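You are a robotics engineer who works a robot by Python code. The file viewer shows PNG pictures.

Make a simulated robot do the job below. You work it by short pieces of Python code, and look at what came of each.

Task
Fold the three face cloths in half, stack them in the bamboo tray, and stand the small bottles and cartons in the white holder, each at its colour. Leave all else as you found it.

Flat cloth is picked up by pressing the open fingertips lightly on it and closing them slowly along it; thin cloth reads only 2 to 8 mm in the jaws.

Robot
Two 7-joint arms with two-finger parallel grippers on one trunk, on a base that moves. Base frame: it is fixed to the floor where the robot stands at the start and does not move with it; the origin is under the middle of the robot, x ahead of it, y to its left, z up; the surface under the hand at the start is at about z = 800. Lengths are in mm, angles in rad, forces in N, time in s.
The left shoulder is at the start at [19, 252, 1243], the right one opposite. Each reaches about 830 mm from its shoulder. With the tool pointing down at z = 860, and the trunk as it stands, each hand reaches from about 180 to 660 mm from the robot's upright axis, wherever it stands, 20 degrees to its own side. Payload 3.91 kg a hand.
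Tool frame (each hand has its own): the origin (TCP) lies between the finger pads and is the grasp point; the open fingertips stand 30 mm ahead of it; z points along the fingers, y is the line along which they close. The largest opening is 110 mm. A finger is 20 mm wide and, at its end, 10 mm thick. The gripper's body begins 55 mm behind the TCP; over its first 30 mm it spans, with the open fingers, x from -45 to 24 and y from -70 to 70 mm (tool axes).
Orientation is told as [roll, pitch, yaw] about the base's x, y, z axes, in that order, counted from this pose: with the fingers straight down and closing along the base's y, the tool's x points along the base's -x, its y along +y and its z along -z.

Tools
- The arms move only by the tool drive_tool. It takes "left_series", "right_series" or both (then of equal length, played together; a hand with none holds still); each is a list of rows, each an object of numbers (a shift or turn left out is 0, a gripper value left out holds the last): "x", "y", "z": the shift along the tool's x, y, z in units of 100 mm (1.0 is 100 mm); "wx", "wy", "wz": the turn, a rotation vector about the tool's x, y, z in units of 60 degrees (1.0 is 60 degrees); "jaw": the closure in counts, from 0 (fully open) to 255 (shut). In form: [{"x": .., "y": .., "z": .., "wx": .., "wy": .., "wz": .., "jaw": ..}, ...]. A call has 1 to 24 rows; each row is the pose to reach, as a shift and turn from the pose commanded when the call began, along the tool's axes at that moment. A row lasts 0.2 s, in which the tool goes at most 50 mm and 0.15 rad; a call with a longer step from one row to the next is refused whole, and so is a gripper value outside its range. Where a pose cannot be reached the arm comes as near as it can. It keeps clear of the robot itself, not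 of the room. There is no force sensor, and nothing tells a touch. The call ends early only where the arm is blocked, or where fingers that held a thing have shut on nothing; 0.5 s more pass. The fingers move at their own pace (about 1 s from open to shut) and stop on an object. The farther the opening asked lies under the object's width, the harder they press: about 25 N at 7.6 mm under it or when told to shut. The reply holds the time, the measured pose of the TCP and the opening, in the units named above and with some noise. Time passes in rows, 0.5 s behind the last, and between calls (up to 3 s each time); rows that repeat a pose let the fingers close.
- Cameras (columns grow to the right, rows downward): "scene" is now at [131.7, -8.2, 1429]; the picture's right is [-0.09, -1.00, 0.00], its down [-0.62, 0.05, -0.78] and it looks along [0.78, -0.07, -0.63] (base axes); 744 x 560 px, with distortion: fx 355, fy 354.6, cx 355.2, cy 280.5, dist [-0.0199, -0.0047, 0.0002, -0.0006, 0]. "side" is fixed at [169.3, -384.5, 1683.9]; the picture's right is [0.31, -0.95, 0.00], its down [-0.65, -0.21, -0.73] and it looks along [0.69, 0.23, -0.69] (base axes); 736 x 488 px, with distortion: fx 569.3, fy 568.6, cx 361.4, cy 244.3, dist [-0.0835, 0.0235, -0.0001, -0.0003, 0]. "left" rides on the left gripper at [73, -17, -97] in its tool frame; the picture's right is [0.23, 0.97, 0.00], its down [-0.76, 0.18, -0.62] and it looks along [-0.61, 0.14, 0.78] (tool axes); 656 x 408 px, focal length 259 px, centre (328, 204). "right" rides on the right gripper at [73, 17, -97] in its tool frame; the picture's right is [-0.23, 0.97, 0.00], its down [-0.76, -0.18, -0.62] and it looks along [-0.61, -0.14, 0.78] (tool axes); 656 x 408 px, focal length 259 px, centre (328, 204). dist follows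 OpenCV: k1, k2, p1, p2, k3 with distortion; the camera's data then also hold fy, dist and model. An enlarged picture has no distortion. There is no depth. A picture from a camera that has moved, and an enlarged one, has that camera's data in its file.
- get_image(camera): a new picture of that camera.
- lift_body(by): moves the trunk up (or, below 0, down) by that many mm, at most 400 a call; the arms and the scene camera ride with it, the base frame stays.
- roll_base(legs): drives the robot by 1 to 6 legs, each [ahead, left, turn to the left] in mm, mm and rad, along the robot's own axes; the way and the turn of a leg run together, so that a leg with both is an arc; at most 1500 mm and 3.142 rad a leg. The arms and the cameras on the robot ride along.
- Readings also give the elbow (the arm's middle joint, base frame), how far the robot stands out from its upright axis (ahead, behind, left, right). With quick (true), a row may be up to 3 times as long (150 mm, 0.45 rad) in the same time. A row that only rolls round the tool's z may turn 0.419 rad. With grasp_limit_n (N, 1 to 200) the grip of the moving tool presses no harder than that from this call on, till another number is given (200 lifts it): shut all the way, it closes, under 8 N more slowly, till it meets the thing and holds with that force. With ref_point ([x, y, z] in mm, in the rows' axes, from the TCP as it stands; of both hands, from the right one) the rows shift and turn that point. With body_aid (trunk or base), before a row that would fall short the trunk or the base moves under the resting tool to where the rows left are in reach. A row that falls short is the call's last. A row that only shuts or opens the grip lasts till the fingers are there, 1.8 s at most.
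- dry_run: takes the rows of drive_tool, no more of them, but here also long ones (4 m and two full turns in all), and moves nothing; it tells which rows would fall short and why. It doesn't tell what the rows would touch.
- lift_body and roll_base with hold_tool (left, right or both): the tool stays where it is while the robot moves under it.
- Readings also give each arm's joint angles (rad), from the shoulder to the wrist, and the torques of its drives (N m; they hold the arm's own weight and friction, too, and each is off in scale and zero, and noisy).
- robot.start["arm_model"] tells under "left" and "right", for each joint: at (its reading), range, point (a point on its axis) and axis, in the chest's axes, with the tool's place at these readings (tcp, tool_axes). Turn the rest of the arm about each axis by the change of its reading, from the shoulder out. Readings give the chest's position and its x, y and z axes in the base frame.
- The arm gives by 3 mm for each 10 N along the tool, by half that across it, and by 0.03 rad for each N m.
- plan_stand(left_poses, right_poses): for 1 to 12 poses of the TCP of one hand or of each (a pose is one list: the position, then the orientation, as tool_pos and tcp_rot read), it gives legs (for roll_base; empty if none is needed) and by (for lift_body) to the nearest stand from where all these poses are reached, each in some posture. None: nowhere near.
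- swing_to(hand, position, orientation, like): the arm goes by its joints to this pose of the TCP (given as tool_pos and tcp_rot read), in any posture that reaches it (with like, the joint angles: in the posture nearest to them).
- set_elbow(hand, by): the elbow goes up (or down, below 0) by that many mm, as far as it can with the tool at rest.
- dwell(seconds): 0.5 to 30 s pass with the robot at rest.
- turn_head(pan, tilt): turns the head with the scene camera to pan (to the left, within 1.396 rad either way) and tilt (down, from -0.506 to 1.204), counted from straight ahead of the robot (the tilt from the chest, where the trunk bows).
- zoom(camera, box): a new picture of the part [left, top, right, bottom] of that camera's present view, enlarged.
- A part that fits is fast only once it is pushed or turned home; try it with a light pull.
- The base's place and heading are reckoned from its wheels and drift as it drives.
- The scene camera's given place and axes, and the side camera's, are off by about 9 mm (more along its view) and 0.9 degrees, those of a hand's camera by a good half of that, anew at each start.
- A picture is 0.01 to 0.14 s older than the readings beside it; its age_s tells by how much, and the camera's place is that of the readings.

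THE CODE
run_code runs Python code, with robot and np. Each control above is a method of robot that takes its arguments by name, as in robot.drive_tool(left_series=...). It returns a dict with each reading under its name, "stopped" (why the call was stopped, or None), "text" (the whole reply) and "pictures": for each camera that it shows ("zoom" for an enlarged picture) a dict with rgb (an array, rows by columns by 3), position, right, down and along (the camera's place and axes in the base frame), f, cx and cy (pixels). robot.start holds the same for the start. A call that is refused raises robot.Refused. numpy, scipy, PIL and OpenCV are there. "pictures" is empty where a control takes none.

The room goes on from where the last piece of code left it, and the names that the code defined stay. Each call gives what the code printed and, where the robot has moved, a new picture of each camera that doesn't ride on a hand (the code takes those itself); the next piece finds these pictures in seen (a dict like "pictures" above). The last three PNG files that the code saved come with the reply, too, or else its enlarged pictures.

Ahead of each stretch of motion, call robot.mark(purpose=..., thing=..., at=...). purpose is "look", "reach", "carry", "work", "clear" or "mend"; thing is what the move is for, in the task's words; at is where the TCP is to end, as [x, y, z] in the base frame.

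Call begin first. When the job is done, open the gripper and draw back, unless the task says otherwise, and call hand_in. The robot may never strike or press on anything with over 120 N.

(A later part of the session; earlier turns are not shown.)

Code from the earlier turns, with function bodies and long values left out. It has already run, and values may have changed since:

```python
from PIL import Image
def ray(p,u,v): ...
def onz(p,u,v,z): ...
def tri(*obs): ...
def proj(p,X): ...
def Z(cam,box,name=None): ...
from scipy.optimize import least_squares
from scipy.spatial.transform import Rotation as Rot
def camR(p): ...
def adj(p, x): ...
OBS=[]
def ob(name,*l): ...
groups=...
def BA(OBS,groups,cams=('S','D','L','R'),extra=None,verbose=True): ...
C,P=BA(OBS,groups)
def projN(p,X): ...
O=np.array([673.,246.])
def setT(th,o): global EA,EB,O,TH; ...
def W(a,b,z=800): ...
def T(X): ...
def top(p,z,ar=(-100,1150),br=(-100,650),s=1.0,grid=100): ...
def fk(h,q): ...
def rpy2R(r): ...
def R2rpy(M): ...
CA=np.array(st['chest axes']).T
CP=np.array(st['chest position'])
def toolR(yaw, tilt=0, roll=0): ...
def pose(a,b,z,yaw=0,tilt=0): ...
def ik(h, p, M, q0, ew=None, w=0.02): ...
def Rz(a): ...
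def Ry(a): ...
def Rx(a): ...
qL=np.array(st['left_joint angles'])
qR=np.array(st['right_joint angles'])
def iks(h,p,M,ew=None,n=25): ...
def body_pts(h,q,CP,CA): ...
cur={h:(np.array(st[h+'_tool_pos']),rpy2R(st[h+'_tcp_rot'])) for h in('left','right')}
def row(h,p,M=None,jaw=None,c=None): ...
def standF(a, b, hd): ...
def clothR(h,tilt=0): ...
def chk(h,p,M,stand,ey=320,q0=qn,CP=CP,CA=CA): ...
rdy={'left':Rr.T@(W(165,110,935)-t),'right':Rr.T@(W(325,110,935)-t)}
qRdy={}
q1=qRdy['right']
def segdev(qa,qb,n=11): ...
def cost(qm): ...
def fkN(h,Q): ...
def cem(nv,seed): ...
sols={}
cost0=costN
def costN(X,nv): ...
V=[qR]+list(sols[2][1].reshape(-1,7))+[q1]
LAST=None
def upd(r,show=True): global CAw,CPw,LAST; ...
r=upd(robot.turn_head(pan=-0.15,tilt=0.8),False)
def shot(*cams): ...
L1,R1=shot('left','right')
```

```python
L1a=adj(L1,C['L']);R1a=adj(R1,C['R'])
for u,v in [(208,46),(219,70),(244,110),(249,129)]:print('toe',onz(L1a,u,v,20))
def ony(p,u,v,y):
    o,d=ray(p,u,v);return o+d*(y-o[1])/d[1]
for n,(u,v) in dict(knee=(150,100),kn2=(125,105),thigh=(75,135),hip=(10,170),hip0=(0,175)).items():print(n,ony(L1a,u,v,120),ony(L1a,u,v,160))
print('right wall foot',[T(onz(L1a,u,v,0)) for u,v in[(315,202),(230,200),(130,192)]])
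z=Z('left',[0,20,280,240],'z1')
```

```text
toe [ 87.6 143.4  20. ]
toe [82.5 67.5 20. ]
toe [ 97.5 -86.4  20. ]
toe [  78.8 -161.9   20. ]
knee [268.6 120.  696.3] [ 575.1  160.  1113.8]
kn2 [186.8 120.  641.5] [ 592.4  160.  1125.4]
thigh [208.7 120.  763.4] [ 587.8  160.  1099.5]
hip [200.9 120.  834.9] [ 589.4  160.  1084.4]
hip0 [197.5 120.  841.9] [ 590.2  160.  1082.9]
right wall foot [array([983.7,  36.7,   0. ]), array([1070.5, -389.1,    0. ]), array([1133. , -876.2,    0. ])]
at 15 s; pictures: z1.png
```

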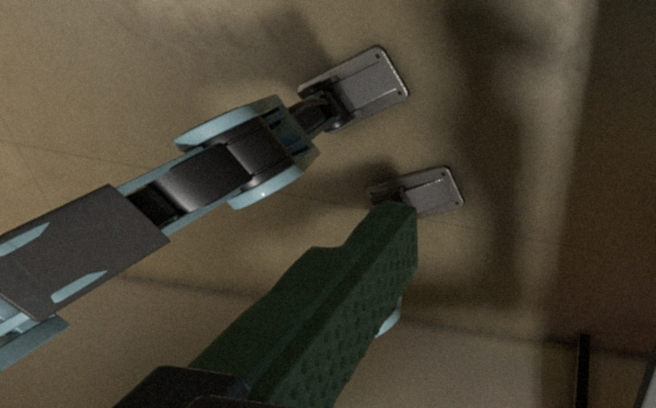

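```python
def robF():
    x,y,th=LAST['robot x, y, heading'];return Rz(th),np.array([x,y,0.])
def emu(stand,seq):
    # seq: list of {hand:(p,M)} in world, emulated from another stand
    Rr,t=standF(*stand);R0_,t0=robF();A=R0_@Rr.T;kw={}
    for h in seq[0]:kw[h+'_series']=[row(h,A@(s[h][0]-t)+t0,A@s[h][1]) for s in seq]
    return robot.dry_run(**kw)['text']
def both(ac,b,z,tilt=0,half=70):
    return {'left':(W(ac-half,b,z),clothR('left',tilt)),'right':(W(ac+half,b,z),clothR('right',tilt))}
def foldseq(ac,half=70,bend=70):return [both(ac,148,880,0,half),both(ac,148,833,0,half),both(ac,bend+125,975,10,half),both(ac,bend,835,40,half),both(ac,bend-30,900,40,half)]
for stand in[(520,-260,30.5),(520,-230,30.5),(500,-260,30.5)]:
  for half in(70,80):print(stand,half,emu(stand,foldseq(192,half)))
for b,z,tl in((148,833,0),(195,975,10),(70,835,40)):
    for h in('left','right'):print(h,chk(h,*both(192,b,z,tl)[h],(520,-260,30.5),300))
```

```text
(520, -260, 30.5) 70 every row is in reach
(520, -260, 30.5) 80 every row is in reach
(520, -230, 30.5) 70 every row is in reach
(520, -230, 30.5) 80 every row is in reach
(500, -260, 30.5) 70 every row is in reach
(500, -260, 30.5) 80 every row is in reach
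left ([1.14, 0.22, -1.03, 1.01, 0.86, -1.52, -1.47], np.float64(0.0), [294.0, 300.0, 1059.0], [112.0, -158.0, 1059.0])
right ([1.32, 0.05, -1.55, 1.1, 1.16, -1.37, 0.05], np.float64(0.9), [320.0, -237.0, 1097.0], [562.0, 136.0, 1097.0])
left ([1.26, 0.21, -0.86, 1.18, 0.83, -1.67, -1.43], np.float64(0.0), [317.0, 300.0, 1098.0], [101.0, -139.0, 1098.0])
right ([1.59, 0.12, -1.54, 1.29, 1.22, -1.55, 0.14], np.float64(0.5), [348.0, -263.0, 1181.0], [570.0, 173.0, 1181.0])
left ([0.32, 0.16, -0.19, 1.79, 0.4, -1.2, -1.88], np.float64(0.0), [85.0, 301.0, 919.0], [218.0, -339.0, 919.0])
right ([1.04, -0.11, -1.57, 1.35, 0.2, -1.79, 0.4], np.float64(1.4), [262.0, -187.0, 1023.0], [548.0, 61.0, 1023.0])
at 15 s; pictures: scene, side
```

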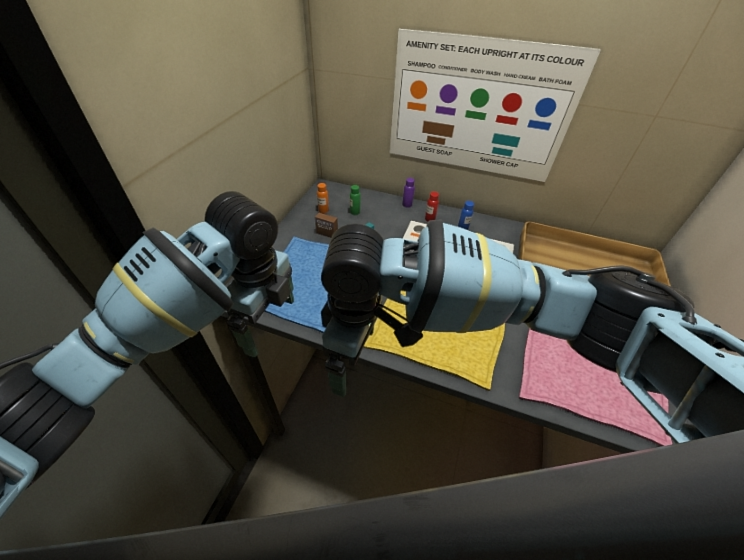

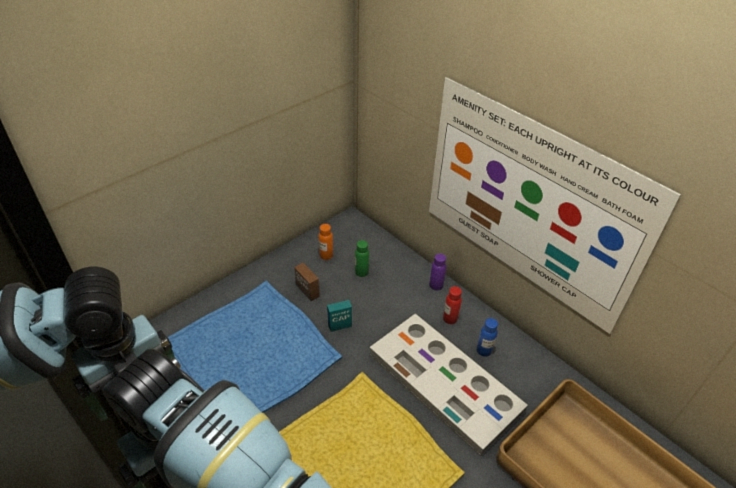

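```python
za=Z('left',[340,150,656,370],'z1');zb=Z('right',[0,120,330,340],'z2');zc=Z('scene',[440,200,700,460],'z3');S2=seen['scene']
```

```text
at 15 s; pictures: z1.png, z2.png, z3.png
```

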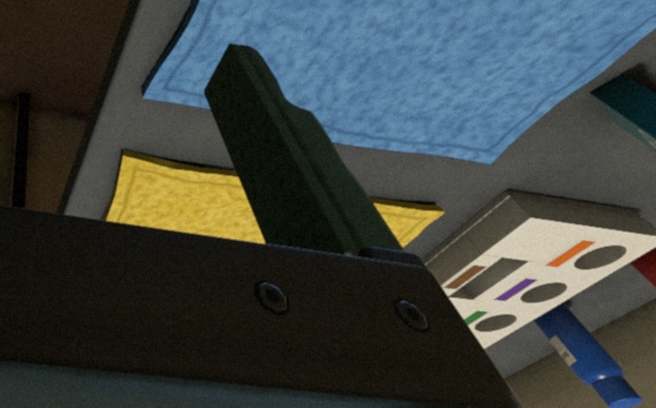

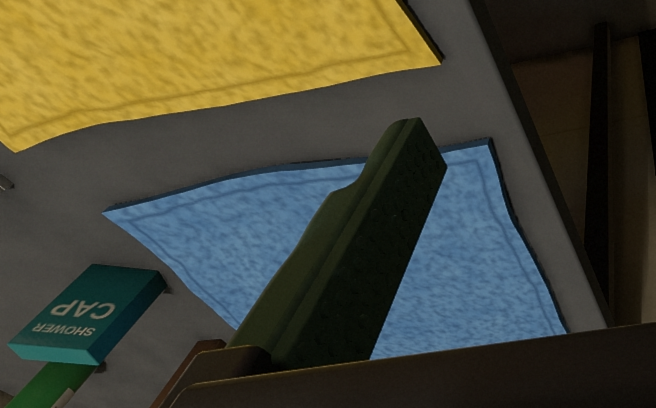

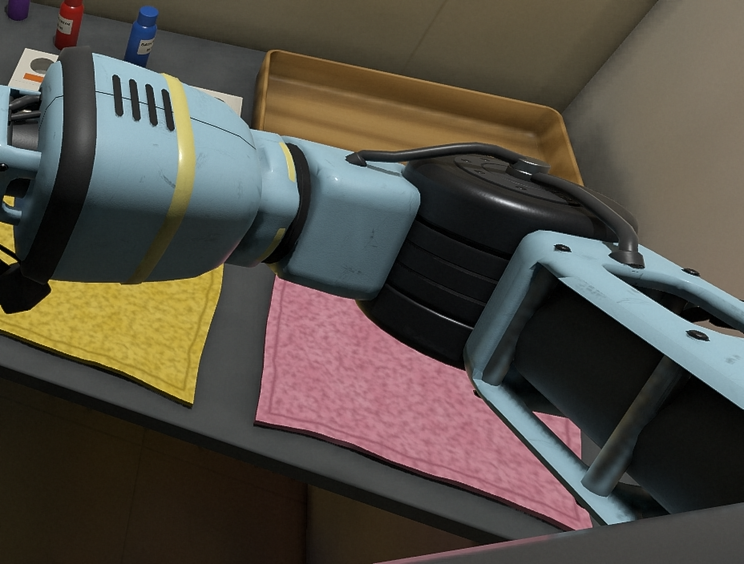

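```python
def toolpic(p,h):
    # camera data in tool frame (nominal)
    sg=1 if h=='left' else -1;p0,M0=cur[h];q=dict(p)
    q['position']=M0.T@(p['position']-p0)
    for k in('right','down','along'):q[k]=M0.T@p[k]
    return q
zaT=toolpic(za,'left');zbT=toolpic(zb,'right');L1T=toolpic(L1,'left');R1T=toolpic(R1,'right')
print(L1T['position'],R1T['position'])
for c,p,y in(('L',zaT,55),('R',zbT,-55)):
    for x in(10,-10):print(c,proj(p,[x,y,30]),proj(adj(p,C[c]),[x,y,30]))
zd=Z('left',[150,100,290,200],'z1');ze=Z('right',[400,110,540,210],'z2')
zdT=toolpic(zd,'left');zeT=toolpic(ze,'right')
for c,p,y in(('L',zdT,-55),('R',zeT,55)):
    for x in(10,-10):print(c,proj(p,[x,y,30]),proj(adj(p,C[c]),[x,y,30]))
```

```text
[ 72.9 -16.7 -97.9] [ 72.7  17.4 -97.6]
L [228.3  37.4] [229.2  16.7]
L [201.1  87.8] [202.7  66.9]
R [425.5  95.1] [413.1 111.4]
R [453.1 145.4] [442.4 162.8]
L [358.3 115.2] [387.3  74.2]
L [359.7 252.2] [387.4 209.6]
R [154.5  77.2] [162.7 113.5]
R [153.9 214.3] [160.9 253.9]
at 15 s; pictures: z1.png, z2.png
```

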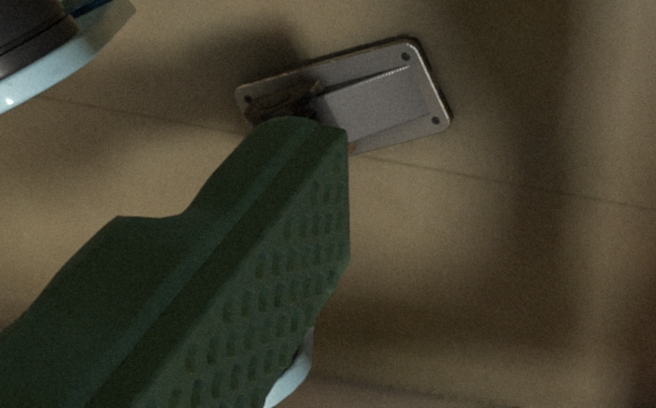

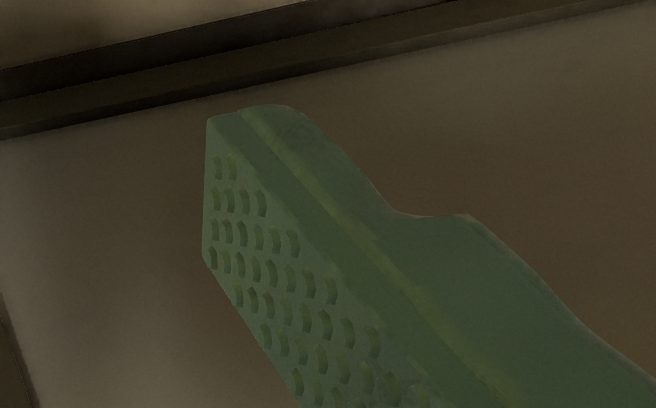

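```python
FING=[('L',zaT,[10,55,30],(230,44)),('L',zaT,[-10,55,30],(205,91)),('R',zbT,[10,-55,30],(419,118)),('R',zbT,[-10,-55,30],(447,165)),
('L',zdT,[10,-55,30],(346,129)),('L',zdT,[-10,-55,30],(349,260)),('R',zeT,[10,55,30],(207,120)),('R',zeT,[-10,55,30],(202,256))]
ob('blueFR',('L',za,143,97),('R',zb,488,144));ob('blueBR',('L',za,491,163),('R',zb,102,213));ob('yelFL',('L',za,122,154),('R',zb,441,65));ob('yelBL',('L',za,444,212),('R',zb,17,153))
ob('holdFL_top',('L',za,530,218));ob('h1',('L',za,600,257));ob('yelFR',('S',zc,192,404));ob('pinkFL',('S',zc,255,421))
def vkey(p):return tuple(np.round(p['position'],0))
def BA2(OBS,groups,cams=('S','D','L','R'),verbose=True,extra=None):
    names=sorted({o[0] for o in OBS});views=sorted({(o[1],)+vkey(o[2]) for o in OBS if o[1] in'LR'})
    X0=[P[n] if n in P else tri(*[(o[2],o[3],o[4]) for o in OBS if o[0]==n])[0] for n in names];nc=len(cams);nv=len(views)
    def unp(v):return {c:v[6*i:6*i+6] for i,c in enumerate(cams)},dict(zip(views,v[6*nc:6*(nc+nv)].reshape(-1,6))),dict(zip(names,v[6*(nc+nv):].reshape(-1,3)))
    def pic(o,Cc,Vv):return adj(o[2],Cc[o[1]]+Vv.get((o[1],)+vkey(o[2]),0))
    def res(v):
        Cc,Vv,Pp=unp(v);r=[]
        for o in OBS:r+=list((proj(pic(o,Cc,Vv),Pp[o[0]])-o[3:5])/1.5)
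        for c,p,X,uv in FING:r+=list((proj(adj(p,Cc[c]),X)-uv)/(0.6*p['f']/150))
        for c in cams:
            s=1 if c in 'SD' else .6;r+=list(Cc[c][:3]/np.array([5,5,8])/s)+list(Cc[c][3:]/(0.009*s))
        for k in views:r+=list(Vv[k][:3]/2)+list(Vv[k][3:]/.004)
        for g,l in groups.items():
            z=np.array([Pp[n][2] for n in l if n in Pp]);r+=list((z-z.mean())/0.7)
        if extra:r+=list(extra(Pp))
        return np.array(r)
    s=least_squares(res,np.r_[np.ravel([C[c] for c in cams]),np.zeros(6*nv),np.ravel(X0)],x_scale=np.r_[np.tile([5,5,5,.01,.01,.01],nc+nv),np.full(3*len(names),5)])
    Cc,Vv,Pp=unp(s.x);sd=np.sqrt(np.diag(np.linalg.inv(s.jac.T@s.jac)))[6*(nc+nv):].reshape(-1,3)
    if verbose:
        print('cost',s.cost,len(s.fun))
        for c in cams:print(c,Cc[c][:3],np.degrees(Cc[c][3:]).round(2).tolist())
        for k in views:print(k[0],Vv[k][:3],np.degrees(Vv[k][3:]).round(2).tolist())
        for i,n in enumerate(names):print(n,T(Pp[n]),sd[i],[round(float(np.linalg.norm(proj(pic(o,Cc,Vv),Pp[n])-o[3:5])),1) for o in OBS if o[0]==n])
        print([ (proj(adj(p,Cc[c]),X)-uv).round(1).tolist() for c,p,X,uv in FING])
    return Cc,Pp
C,P=BA2(OBS,groups)
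```

```text
cost 40.34206284099345 208
S [-1.3  8.6 -2.1] [-0.86, -0.34, -0.33]
D [ 2.3 -0.9 -7.6] [-0.42, 0.29, -0.85]
L [ 0.7 -2.9  2.1] [-0.45, -0.17, 0.14]
R [-2.9 -6.5 10.5] [0.32, 0.37, -0.2]
L [-0.4  2.  -2.6] [-0.28, -0.18, 0.03]
L [ 3.   0.9 -0.6] [-0.08, 0.2, 0.09]
R [ 0.3 -2.5  0. ] [0.17, 0.06, -0.19]
R [ 0.9 -0.6  1.9] [0.05, 0.23, 0.07]
blueBL [ 69.7 274.  802.9] [3.4 2.2 1.9] [0.3, 0.3]
blueBR [320.7 273.5 802.5] [2.4 1.7 1.9] [1.1, 2.8, 1.7, 0.7]
blueFL [ 66.7  20.  802.8] [2.4 2.  1.9] [0.6, 0.9, 0.6]
blueFR [317.6  19.6 803. ] [1.5 1.4 1.8] [0.1, 0.6, 0.9, 1.1, 0.5]
bluecap [482.  493.7 877.9] [3.7 2.6 2.7] [0.8, 0.6]
corner [ -8.3 582.  789.8] [7.2 2.9 4.1] [0.7, 1.0]
greencap [174.5 450.7 878.1] [4.3 2.3 2.7] [0.6, 0.8]
h1 [376.6 413.2 818.6] [3.  2.2 2.1] [0.0, 0.3, 0.1]
h5 [586.9 416.5 818.6] [2.9 2.6 2.2] [0.3, 0.4]
holdBL [345.3 439.9 818.7] [3.4 2.3 2.2] [0.2, 0.2]
holdBR [617.3 445.5 818.7] [3.  2.7 2.2] [0.6, 0.7]
holdFL_top [348.  318.8 818.8] [2.6 1.9 2.1] [0.2, 0.8, 0.6]
holdFR [619.8 324.9 818.4] [2.4 2.1 2.1] [1.9, 2.5, 1.5]
orangecap [ 85.6 423.9 878.1] [4.5 2.4 2.7] [0.4, 0.6]
pinkFL [670.5  29.9 802.9] [1.6 2.  1.8] [0.6, 0.5, 0.8]
purplecap [305.6 545.2 878.1] [4.4 2.6 2.7] [0.6, 0.8]
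redcap [385.7 502.7 878. ] [3.9 2.5 2.7] [1.0, 1.0]
tableFL [ -1.   -2.9 789.8] [3.8 3.  4. ] [1.6, 1.7]
yelBL [371.3 279.1 802.9] [2.3 1.8 1.9] [0.3, 0.9, 0.8, 0.5, 0.5]
yelBR [620.8 277.9 803.2] [2.6 2.3 1.9] [1.5, 2.0]
yelFL [368.8  23.9 802.8] [1.5 1.3 1.8] [0.4, 0.9, 0.6, 1.1, 0.1]
yelFR [618.3  25.  803. ] [1.6 2.  1.9] [1.0, 0.2, 0.5]
[[0.0, -2.4], [-2.7, 1.2], [-0.6, -2.8], [1.0, 2.9], [1.7, -3.1], [1.9, 3.7], [-0.4, -3.8], [-1.6, 4.6]]
at 15 s; pictures: none, as the robot has not moved
```

```python
def leg_to(stand):
    Rr,t=standF(*stand);R0_,t0=robF();d=R0_.T@(t-t0);dth=np.arctan2((R0_.T@Rr)[1,0],(R0_.T@Rr)[0,0])
    return d,dth
d,dth=leg_to((520,-255,30.5));print(d,dth)
robot.mark(purpose='reach',thing='blue face cloth',at=W(195,135,935).tolist())
r=upd(robot.roll_base(legs=[[float(d[0]),float(d[1]),0.0]]));print(r['robot x, y, heading'],T(r['robot x, y, heading']),r['stands out'])
L2,R2=shot('left','right')
```

```text
[188.9 -71.    0. ] 0.0019999999999999996
t 17.3 stopped None {}
  left [191.1 136.8 934.5] gap 110.0 elb [ 107.9 -153.4 1060.2] q [1.14, 0.22, -0.94, 1.42, 0.86, -1.85, -1.21]
  right [350.9 136.9 934.6] gap 110.0 elb [ 654.7  187.1 1102. ] q [1.3, 0.36, -1.34, 1.73, 1.14, -1.69, 0.25]
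[194.8, -73.7, -0.002] [ 518.2 -249.8   -0. ] [570.0, 280.0, 380.0, 410.0]
at 17 s; pictures: scene, side, left.png, right.png
```

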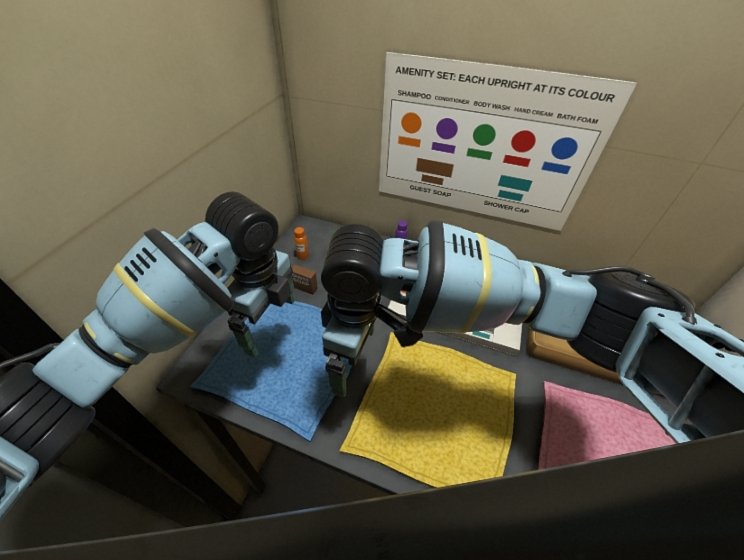

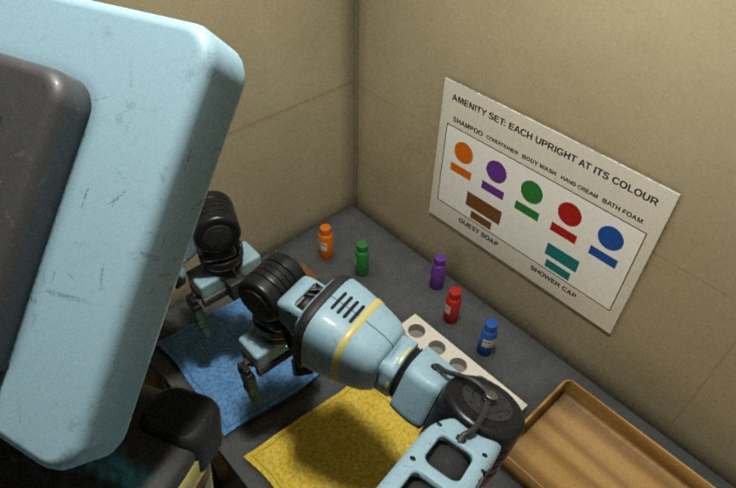

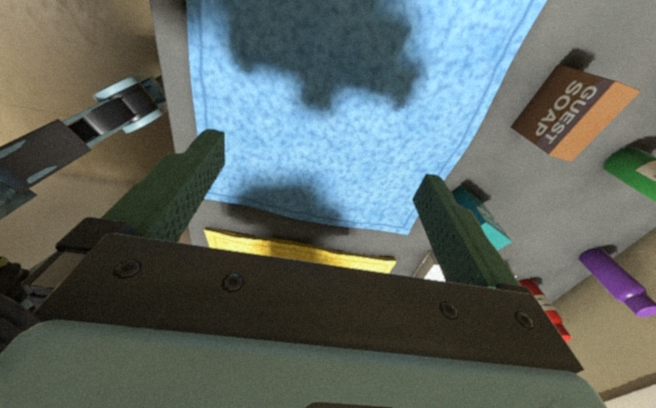

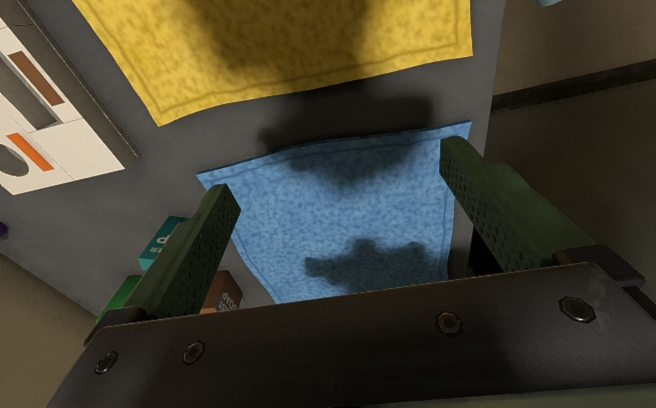

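```python
S3=seen['scene']
def A(p,c):return adj(p,C[c])
def tops(lst,z,ar,br,s,name,grid=50):
    ims=[top(p,z,ar,br,s,grid) for p in lst];w,h=ims[0].size;im=Image.new('RGB',(w*len(ims),h))
    for i,m in enumerate(ims):im.paste(m,(i*w,0))
    im.save(name+'.png')
zs=Z('scene',[160,270,400,450])
tops([A(zs,'S'),A(L2,'L'),A(R2,'R')],803,(20,400),(-20,320),1.4,'t1')
print(T(onz(A(L2,'L'),409,234,803)),T(onz(A(R2,'R'),196,175,803)),T(onz(A(R2,'R'),470,122,803)),T(onz(A(R2,'R'),159,127,803)),T(onz(A(R2,'R'),472,55,803)))
print(tri((A(L2,'L'),409,234),(A(R2,'R'),196,175)))
```

```text
[318.6 269.6 803. ] [320.3 277.6 803. ] [316.8  22.2 803. ] [371.1 283.3 803. ] [369.   26.3 803. ]
(array([ 746.2, -169.5,  802.5]), [3.2932591515677623, 3.2932591515675855])
at 17 s; pictures: t1.png
```

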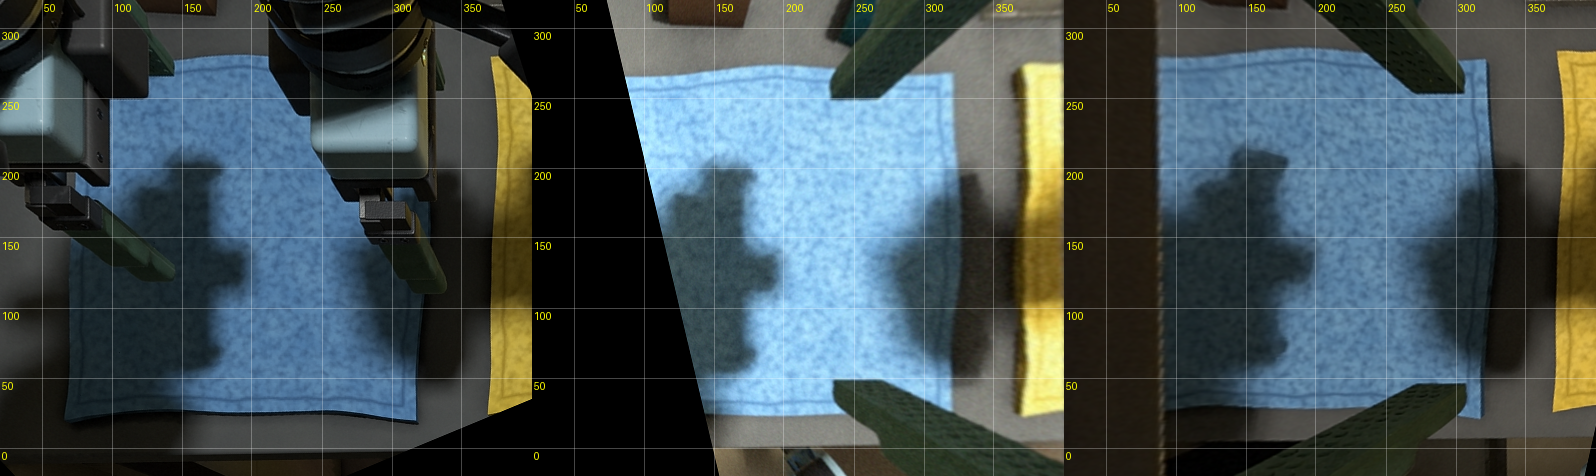

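```python
from scipy.interpolate import PchipInterpolator
cmd={h:cur[h] for h in cur};cgap={'left':110.,'right':110.}
def sync():
    for h in cur:cmd[h]=cur[h]
def J(g):return float(np.clip(255*(1-g/110),0,255))
def plan(wps,v=35.,w=0.12,n=None,ease=True):
    # wps: list of {hand:(p,M[,gap])}; smooth path, returns list of {hand:(p,M,gap)}
    hs=list(wps[0]);K={}
    for h in hs:
        p0,M0=cmd[h];g=cgap[h];l=[np.r_[p0,0,0,0,g]]
        for s in wps:
            e=s[h]
            if len(e)>2 and e[2] is not None:g=e[2]
            l.append(np.r_[e[0],Rot.from_matrix(M0.T@e[1]).as_rotvec(),g])
        K[h]=np.array(l)
    d=np.max([np.maximum(np.linalg.norm(np.diff(K[h][:,:3],axis=0),axis=1)/v,np.linalg.norm(np.diff(K[h][:,3:6],axis=0),axis=1)/w) for h in hs],axis=0)
    d=np.maximum(d,0.5);t=np.r_[0,np.cumsum(d)];N=n or int(np.ceil(t[-1]*(1.15 if ease else 1)))
    while True:
        u=np.linspace(0,1,N+1)
        if ease:u=0.6*u+0.4*(3*u*u-2*u**3)
        Y={h:PchipInterpolator(t,K[h],axis=0)(u*t[-1]) for h in hs}
        if all(np.linalg.norm(np.diff(Y[h][:,:3],axis=0),axis=1).max()<49 and np.linalg.norm(np.diff(Y[h][:,3:6],axis=0),axis=1).max()<.147 for h in hs):break
        N+=1
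    return [{h:(Y[h][i,:3],cmd[h][1]@Rot.from_rotvec(Y[h][i,3:6]).as_matrix(),Y[h][i,6]) for h in hs} for i in range(1,N+1)]
def series(ch):return {h+'_series':[row(h,s[h][0],s[h][1],J(s[h][2]),cmd) for s in ch] for h in ch[0]}
def play(path,dry=True,show=True,**kw):
    if dry:
        k=max(1,int(np.ceil(len(path)/24)));t=robot.dry_run(**series(path[::-1][::k][::-1]))['text']
        if 'every row is in reach' not in t:raise RuntimeError(t)
    nch=int(np.ceil(len(path)/24));m=int(np.ceil(len(path)/nch))
    for i in range(0,len(path),m):
        ch=path[i:i+m];r=robot.drive_tool(**series(ch),**kw);upd(r,show and i+m>=len(path))
        for h in ch[-1]:cmd[h]=ch[-1][h][:2];cgap[h]=ch[-1][h][2]
        bad=r['stopped'] or any('short' in k for k in r)
        if bad:print('!!',r['text']);sync();raise RuntimeError('stopped')
    return r
def go(*wps,v=35.,w=0.12,n=None,ease=True,**kw):return play(plan(list(wps),v,w,n,ease),**kw)
def two(ac,b,z,tilt=0,g=None,half=72,db=0,dz=0):
    return {'left':(W(ac-half,b-db,z-dz),clothR('left',tilt),g),'right':(W(ac+half,b+db,z+dz),clothR('right',tilt),g)}
robot.mark(purpose='reach',thing='blue face cloth',at=W(193,149,832).tolist())
r=go(two(193,149,885,0,55,db=2),two(193,149,846,0,55,db=2),v=25)
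tq0={h:np.array(r[h+'_joint torques']) for h in cur};print(tq0)
L3,R3=shot('left','right')
tops([A(L3,'L'),A(R3,'R')],803,(20,400),(-20,320),1.4,'t1')
```

```text
t 19.3 stopped None {}
  left [121.9 146.3 846.5] gap 54.3 elb [ 107.4 -160.6 1052. ] q [1.1, 0.24, -0.97, 1.1, 0.82, -1.59, -1.45]
  right [265.1 150.3 846.3] gap 54.2 elb [ 569.9  139.8 1079. ] q [1.25, 0.07, -1.4, 1.18, 1.03, -1.48, 0.05]
{'left': array([19.4, -0.2,  4.7,  4.7,  0.1, -0.1,  0.1]), 'right': array([17.6, -3.5,  6. ,  5.3, -0.2,  0.2, -0.1])}
at 19 s; pictures: scene, side, left.png, right.png, t1.png
```

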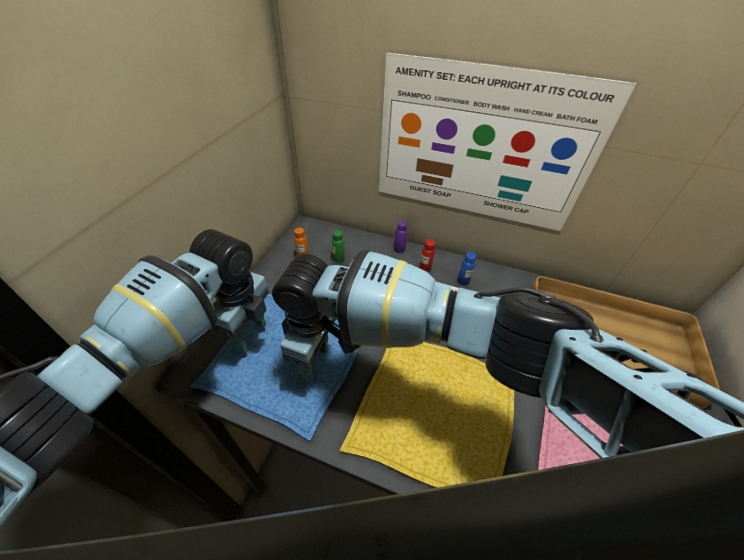

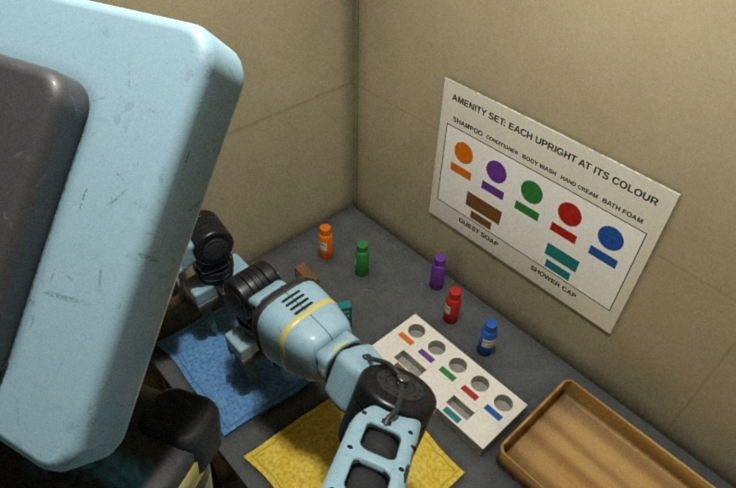

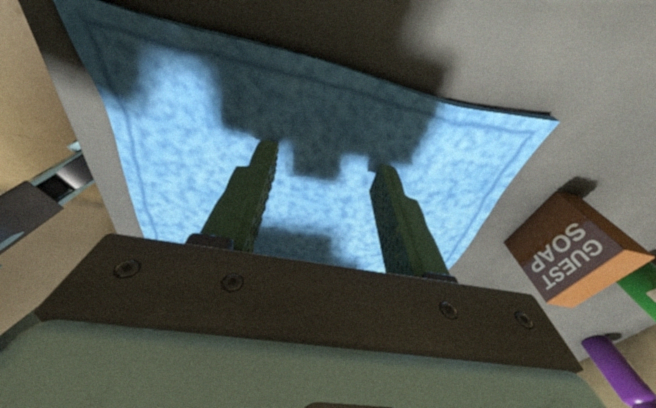

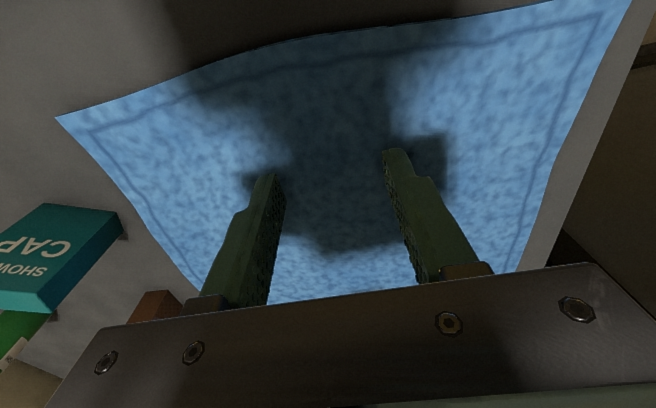

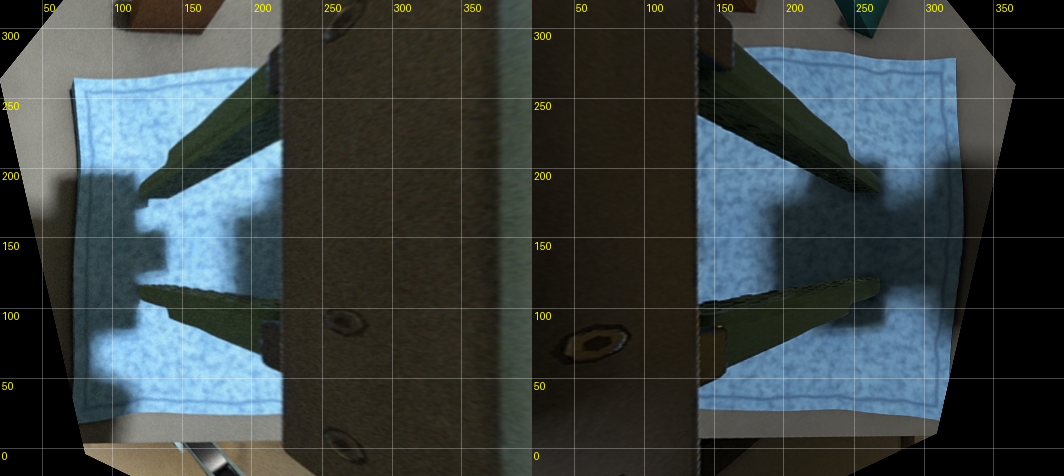

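```python
def force(h,r,t0):
    q=np.array(r[h+'_joint angles']);p,M,pts,ax=fk(h,q);Jv=np.cross(ax,p-pts)@CAw.T/1000
    dt=np.array(r[h+'_joint torques'])-t0;w=1/np.array([.4,.4,.4,.3,.12,.12,.12])
    return round(float(-(Jv[:,2]*w)@(dt*w)/((Jv[:,2]*w)@(Jv[:,2]*w))),1)
def lr(l,r_,tilt=0,g=None):return {'left':(W(*l),clothR('left',tilt),g),'right':(W(*r_),clothR('right',tilt),g)}
r=go(lr((122,144,829),(265,151,833)),n=3,ease=False)
print({h:(force(h,r,tq0[h]),round(cur[h][0][2]-cmd[h][0][2],1)) for h in cur},r['left_joint torques'],r['right_joint torques'])
zl=Z('left',[200,100,460,260],'z1');zr=Z('right',[200,100,460,260],'z2')
```

```text
t 20.3 stopped None {}
  left [122.2 143.2 829.4] gap 54.3 elb [ 110.5 -163.8 1046.2] q [1.09, 0.23, -0.97, 1.08, 0.8, -1.55, -1.46]
  right [265.1 150.9 834.6] gap 54.2 elb [ 568.8  135.5 1074.9] q [1.23, 0.06, -1.4, 1.14, 1.02, -1.46, 0.03]
{'left': (0.6, np.float64(0.4)), 'right': (1.3, np.float64(1.6))} [19.29, -0.22, 4.53, 4.27, 0.15, -0.19, 0.16] [16.86, -4.9, 5.43, 4.9, -0.33, 0.31, -0.15]
at 20 s; pictures: scene, side, z1.png, z2.png
```

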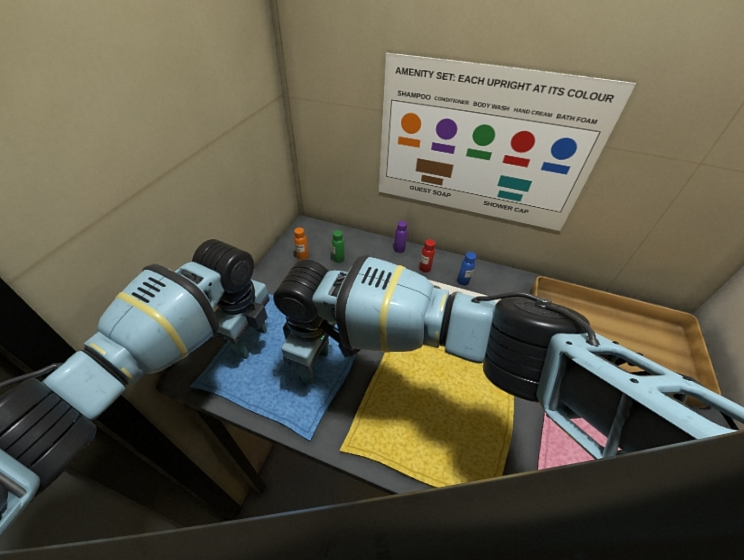

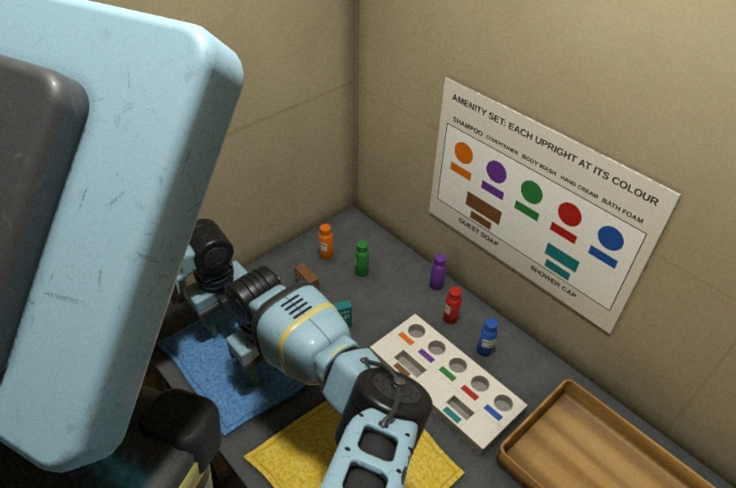

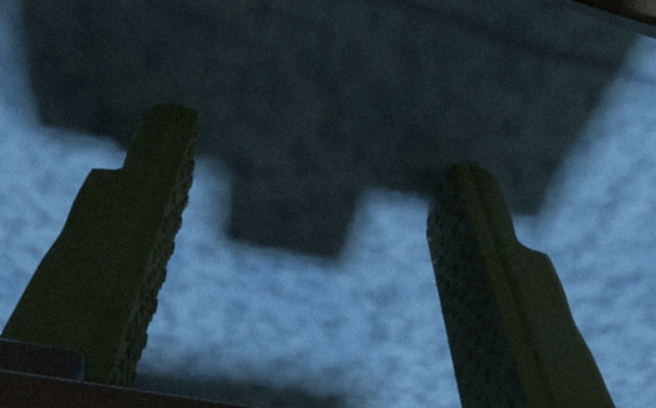

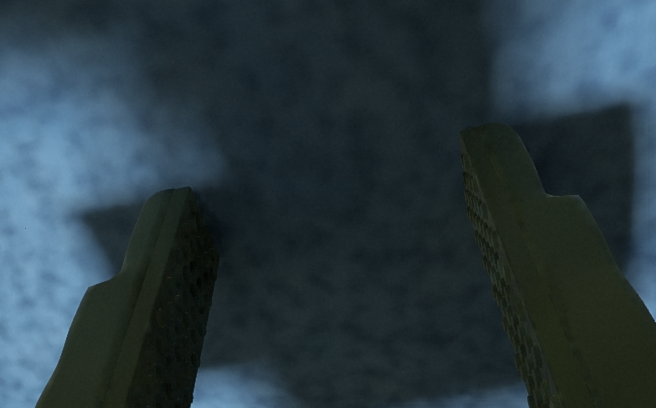

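```python
r=go(lr((122,144,825),(265,151,832)),n=1,ease=False)
print({h:(force(h,r,tq0[h]),round(cur[h][0][2]-cmd[h][0][2],1)) for h in cur},r['left_joint torques'],r['right_joint torques'])
zl=Z('left',[200,100,460,260],'z1');zr=Z('right',[200,100,460,260],'z2')
```

```text
t 20.7 stopped None {}
  left [122.4 143.3 828. ] gap 54.3 elb [ 110.8 -163.1 1046.1] q [1.08, 0.23, -0.97, 1.07, 0.8, -1.55, -1.46]
  right [265.1 150.8 834.5] gap 54.2 elb [ 568.8  135.5 1074.9] q [1.23, 0.06, -1.4, 1.14, 1.02, -1.46, 0.03]
{'left': (6.5, np.float64(3.0)), 'right': (3.1, np.float64(2.5))} [16.35, -0.82, 2.94, 2.86, 0.01, 0.08, 0.04] [16.43, -4.51, 4.49, 4.49, -0.22, 0.33, -0.19]
at 21 s; pictures: scene, side, z1.png, z2.png
```

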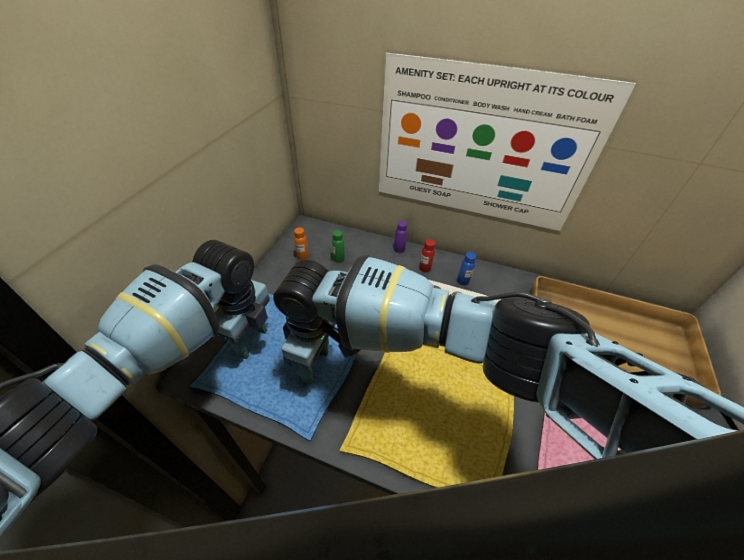

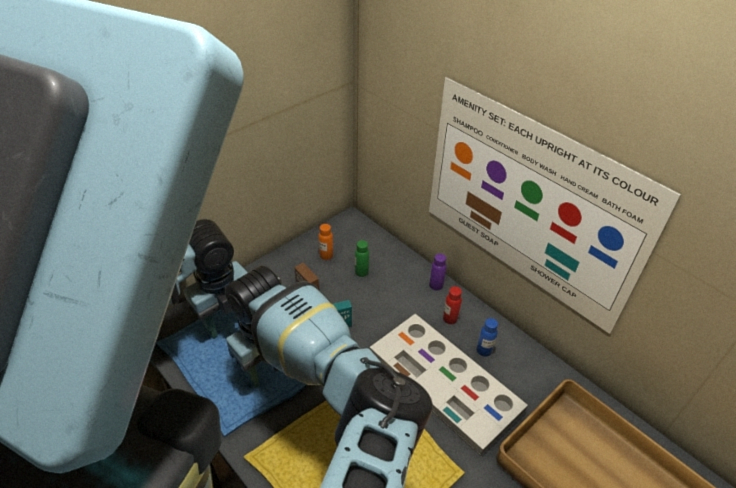

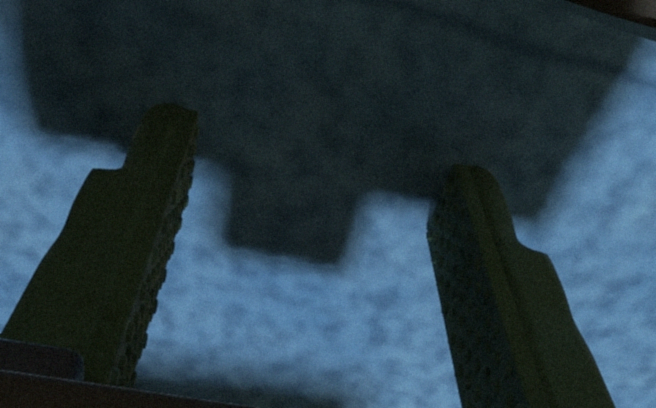

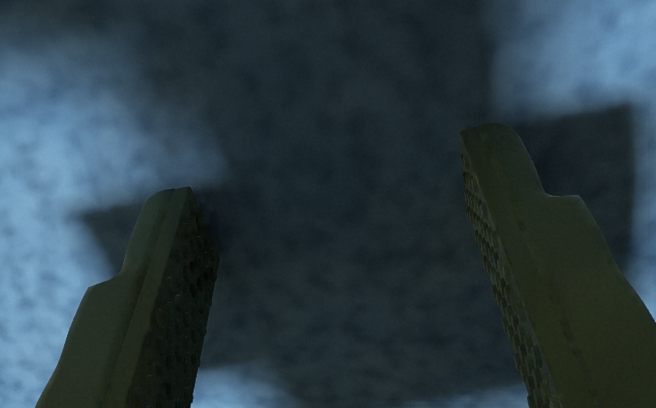

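```python
def pinch(n=8,g=0,hs=('left','right'),**kw):
    return play([{h:(cmd[h][0],cmd[h][1],cgap[h]+(g-cgap[h])*(i+1)/n) for h in hs} for i in range(n)],dry=False,**kw)
robot.mark(purpose='work',thing='blue face cloth',at=cur['left'][0].tolist())
r=pinch()
L4,R4=shot('left','right');zs=Z('scene',[160,270,400,450],'z1')
```

```text
t 23.8 stopped stopped in row 6 (left hand): the held thing left the tool; the commanded pose is now the measured one {}
  left [122.7 143.6 829. ] gap 11.8 elb [ 110.1 -163.8 1044.9] q [1.09, 0.23, -0.97, 1.08, 0.8, -1.55, -1.46]
  right [264.9 150.7 835.4] gap 12.7 elb [ 568.2  136.4 1074.9] q [1.23, 0.06, -1.4, 1.15, 1.02, -1.46, 0.03]
!! time: 23.8
left_tool_pos: [734.4, 67.4, 829.0]
left_tcp_rot: [0.0, 0.003, -2.103]
left_finger_gap: 11.8
left_joint angles: [1.086, 0.232, -0.974, 1.08, 0.799, -1.553, -1.461]
left_joint torques: [18.44, -0.49, 4.36, 3.42, 0.08, -0.09, 0.09]
left_elbow: [476.0, 234.3, 1044.9]
right_tool_pos: [668.4, -58.7, 835.4]
right_tcp_rot: [-0.003, 0.002, 1.044]
right_finger_gap: 12.7
right_joint angles: [1.234, 0.059, -1.405, 1.148, 1.021, -1.463, 0.033]
right_joint torques: [17.45, -4.22, 5.62, 4.76, -0.43, 0.29, -0.1]
right_elbow: [502.2, -312.8, 1074.9]
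left joints allow a turn about the tool's z of: [1.571, -4.887]
right joints allow a turn about the tool's z of: [3.316, -3.142]
trunk travel left (down, up): [-495.0, 19.0]
robot x, y, heading: [195.2, -73.8, -0.002]
stands out: [600.0, 280.0, 380.0, 320.0]
chest position: [192.3, -71.6, 1246.8]
chest axes: [[0.9789, 0.0029, -0.2043], [-0.003, 1.0, 0.0001], [0.2043, 0.0005, 0.9789]]
head pan, tilt: [-0.15, 0.798]
stopped in row 6 (left hand): the held thing left the tool; the commanded pose is now the measured one
Traceback (most recent call last):
  File "code29", line 5, in <module>
    r=pinch()
  File "code29", line 3, in pinch
    return play([{h:(cmd[h][0],cmd[h][1],cgap[h]+(g-cgap[h])*(i+1)/n) for h in hs} for i in range(n)],dry=False,**kw)
  File "code26", line 36, in play
    if bad:print('!!',r['text']);sync();raise RuntimeError('stopped')
                                        ^^^^^^^^^^^^^^^^^^^^^^^^^^^^^
RuntimeError: stopped
at 24 s; pictures: scene, side
```

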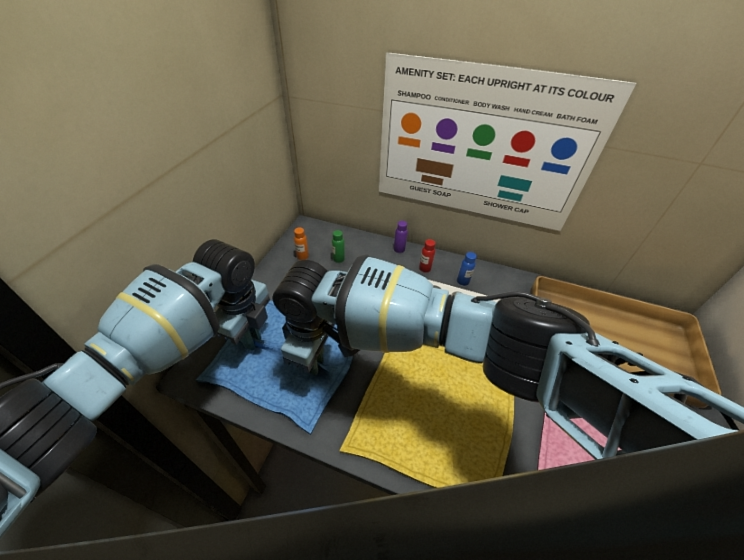

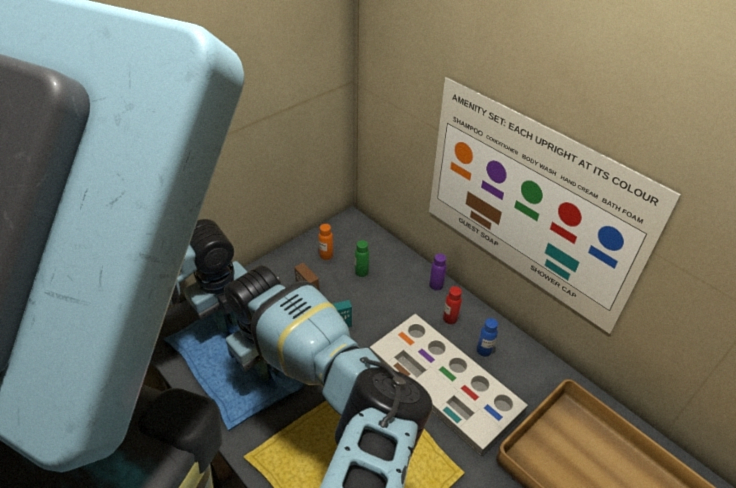

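```python
L4,R4=shot('left','right');zs=Z('scene',[160,270,400,450],'z1')
```

```text
at 24 s; pictures: left.png, right.png, z1.png
```

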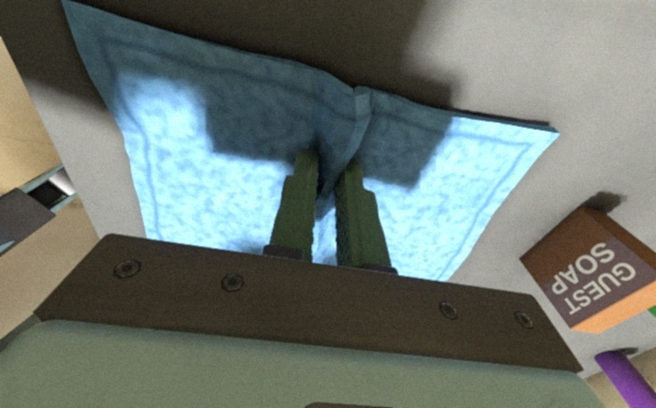

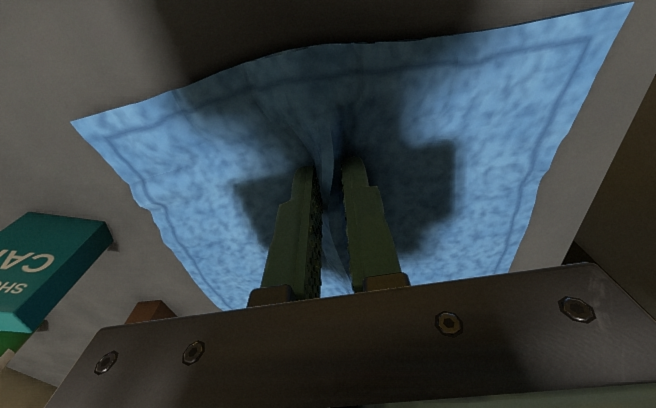

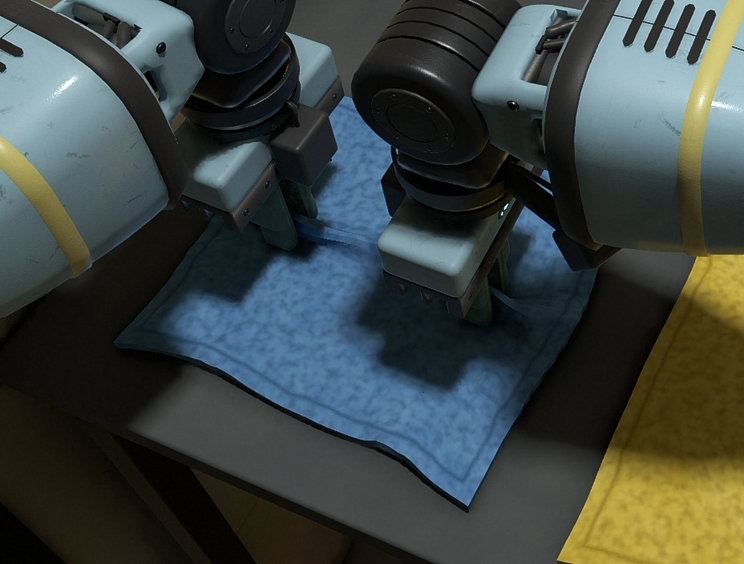

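```python
cgap['left']=cgap['right']=12.
r=pinch(n=2)
tops([A(L4,'L'),A(R4,'R')],801,(20,400),(-20,320),1.4,'t1')
L4,R4=shot('left','right')
```

```text
t 29.4 stopped None {}
  left [122.8 144.  828.7] gap 4.5 elb [ 111.2 -163.4 1045. ] q [1.08, 0.23, -0.98, 1.08, 0.8, -1.55, -1.46]
  right [264.8 150.5 835.1] gap 6.6 elb [ 569.1  135.6 1074.1] q [1.23, 0.06, -1.4, 1.15, 1.02, -1.46, 0.04]
at 29 s; pictures: scene, side, t1.png, left.png, right.png
```

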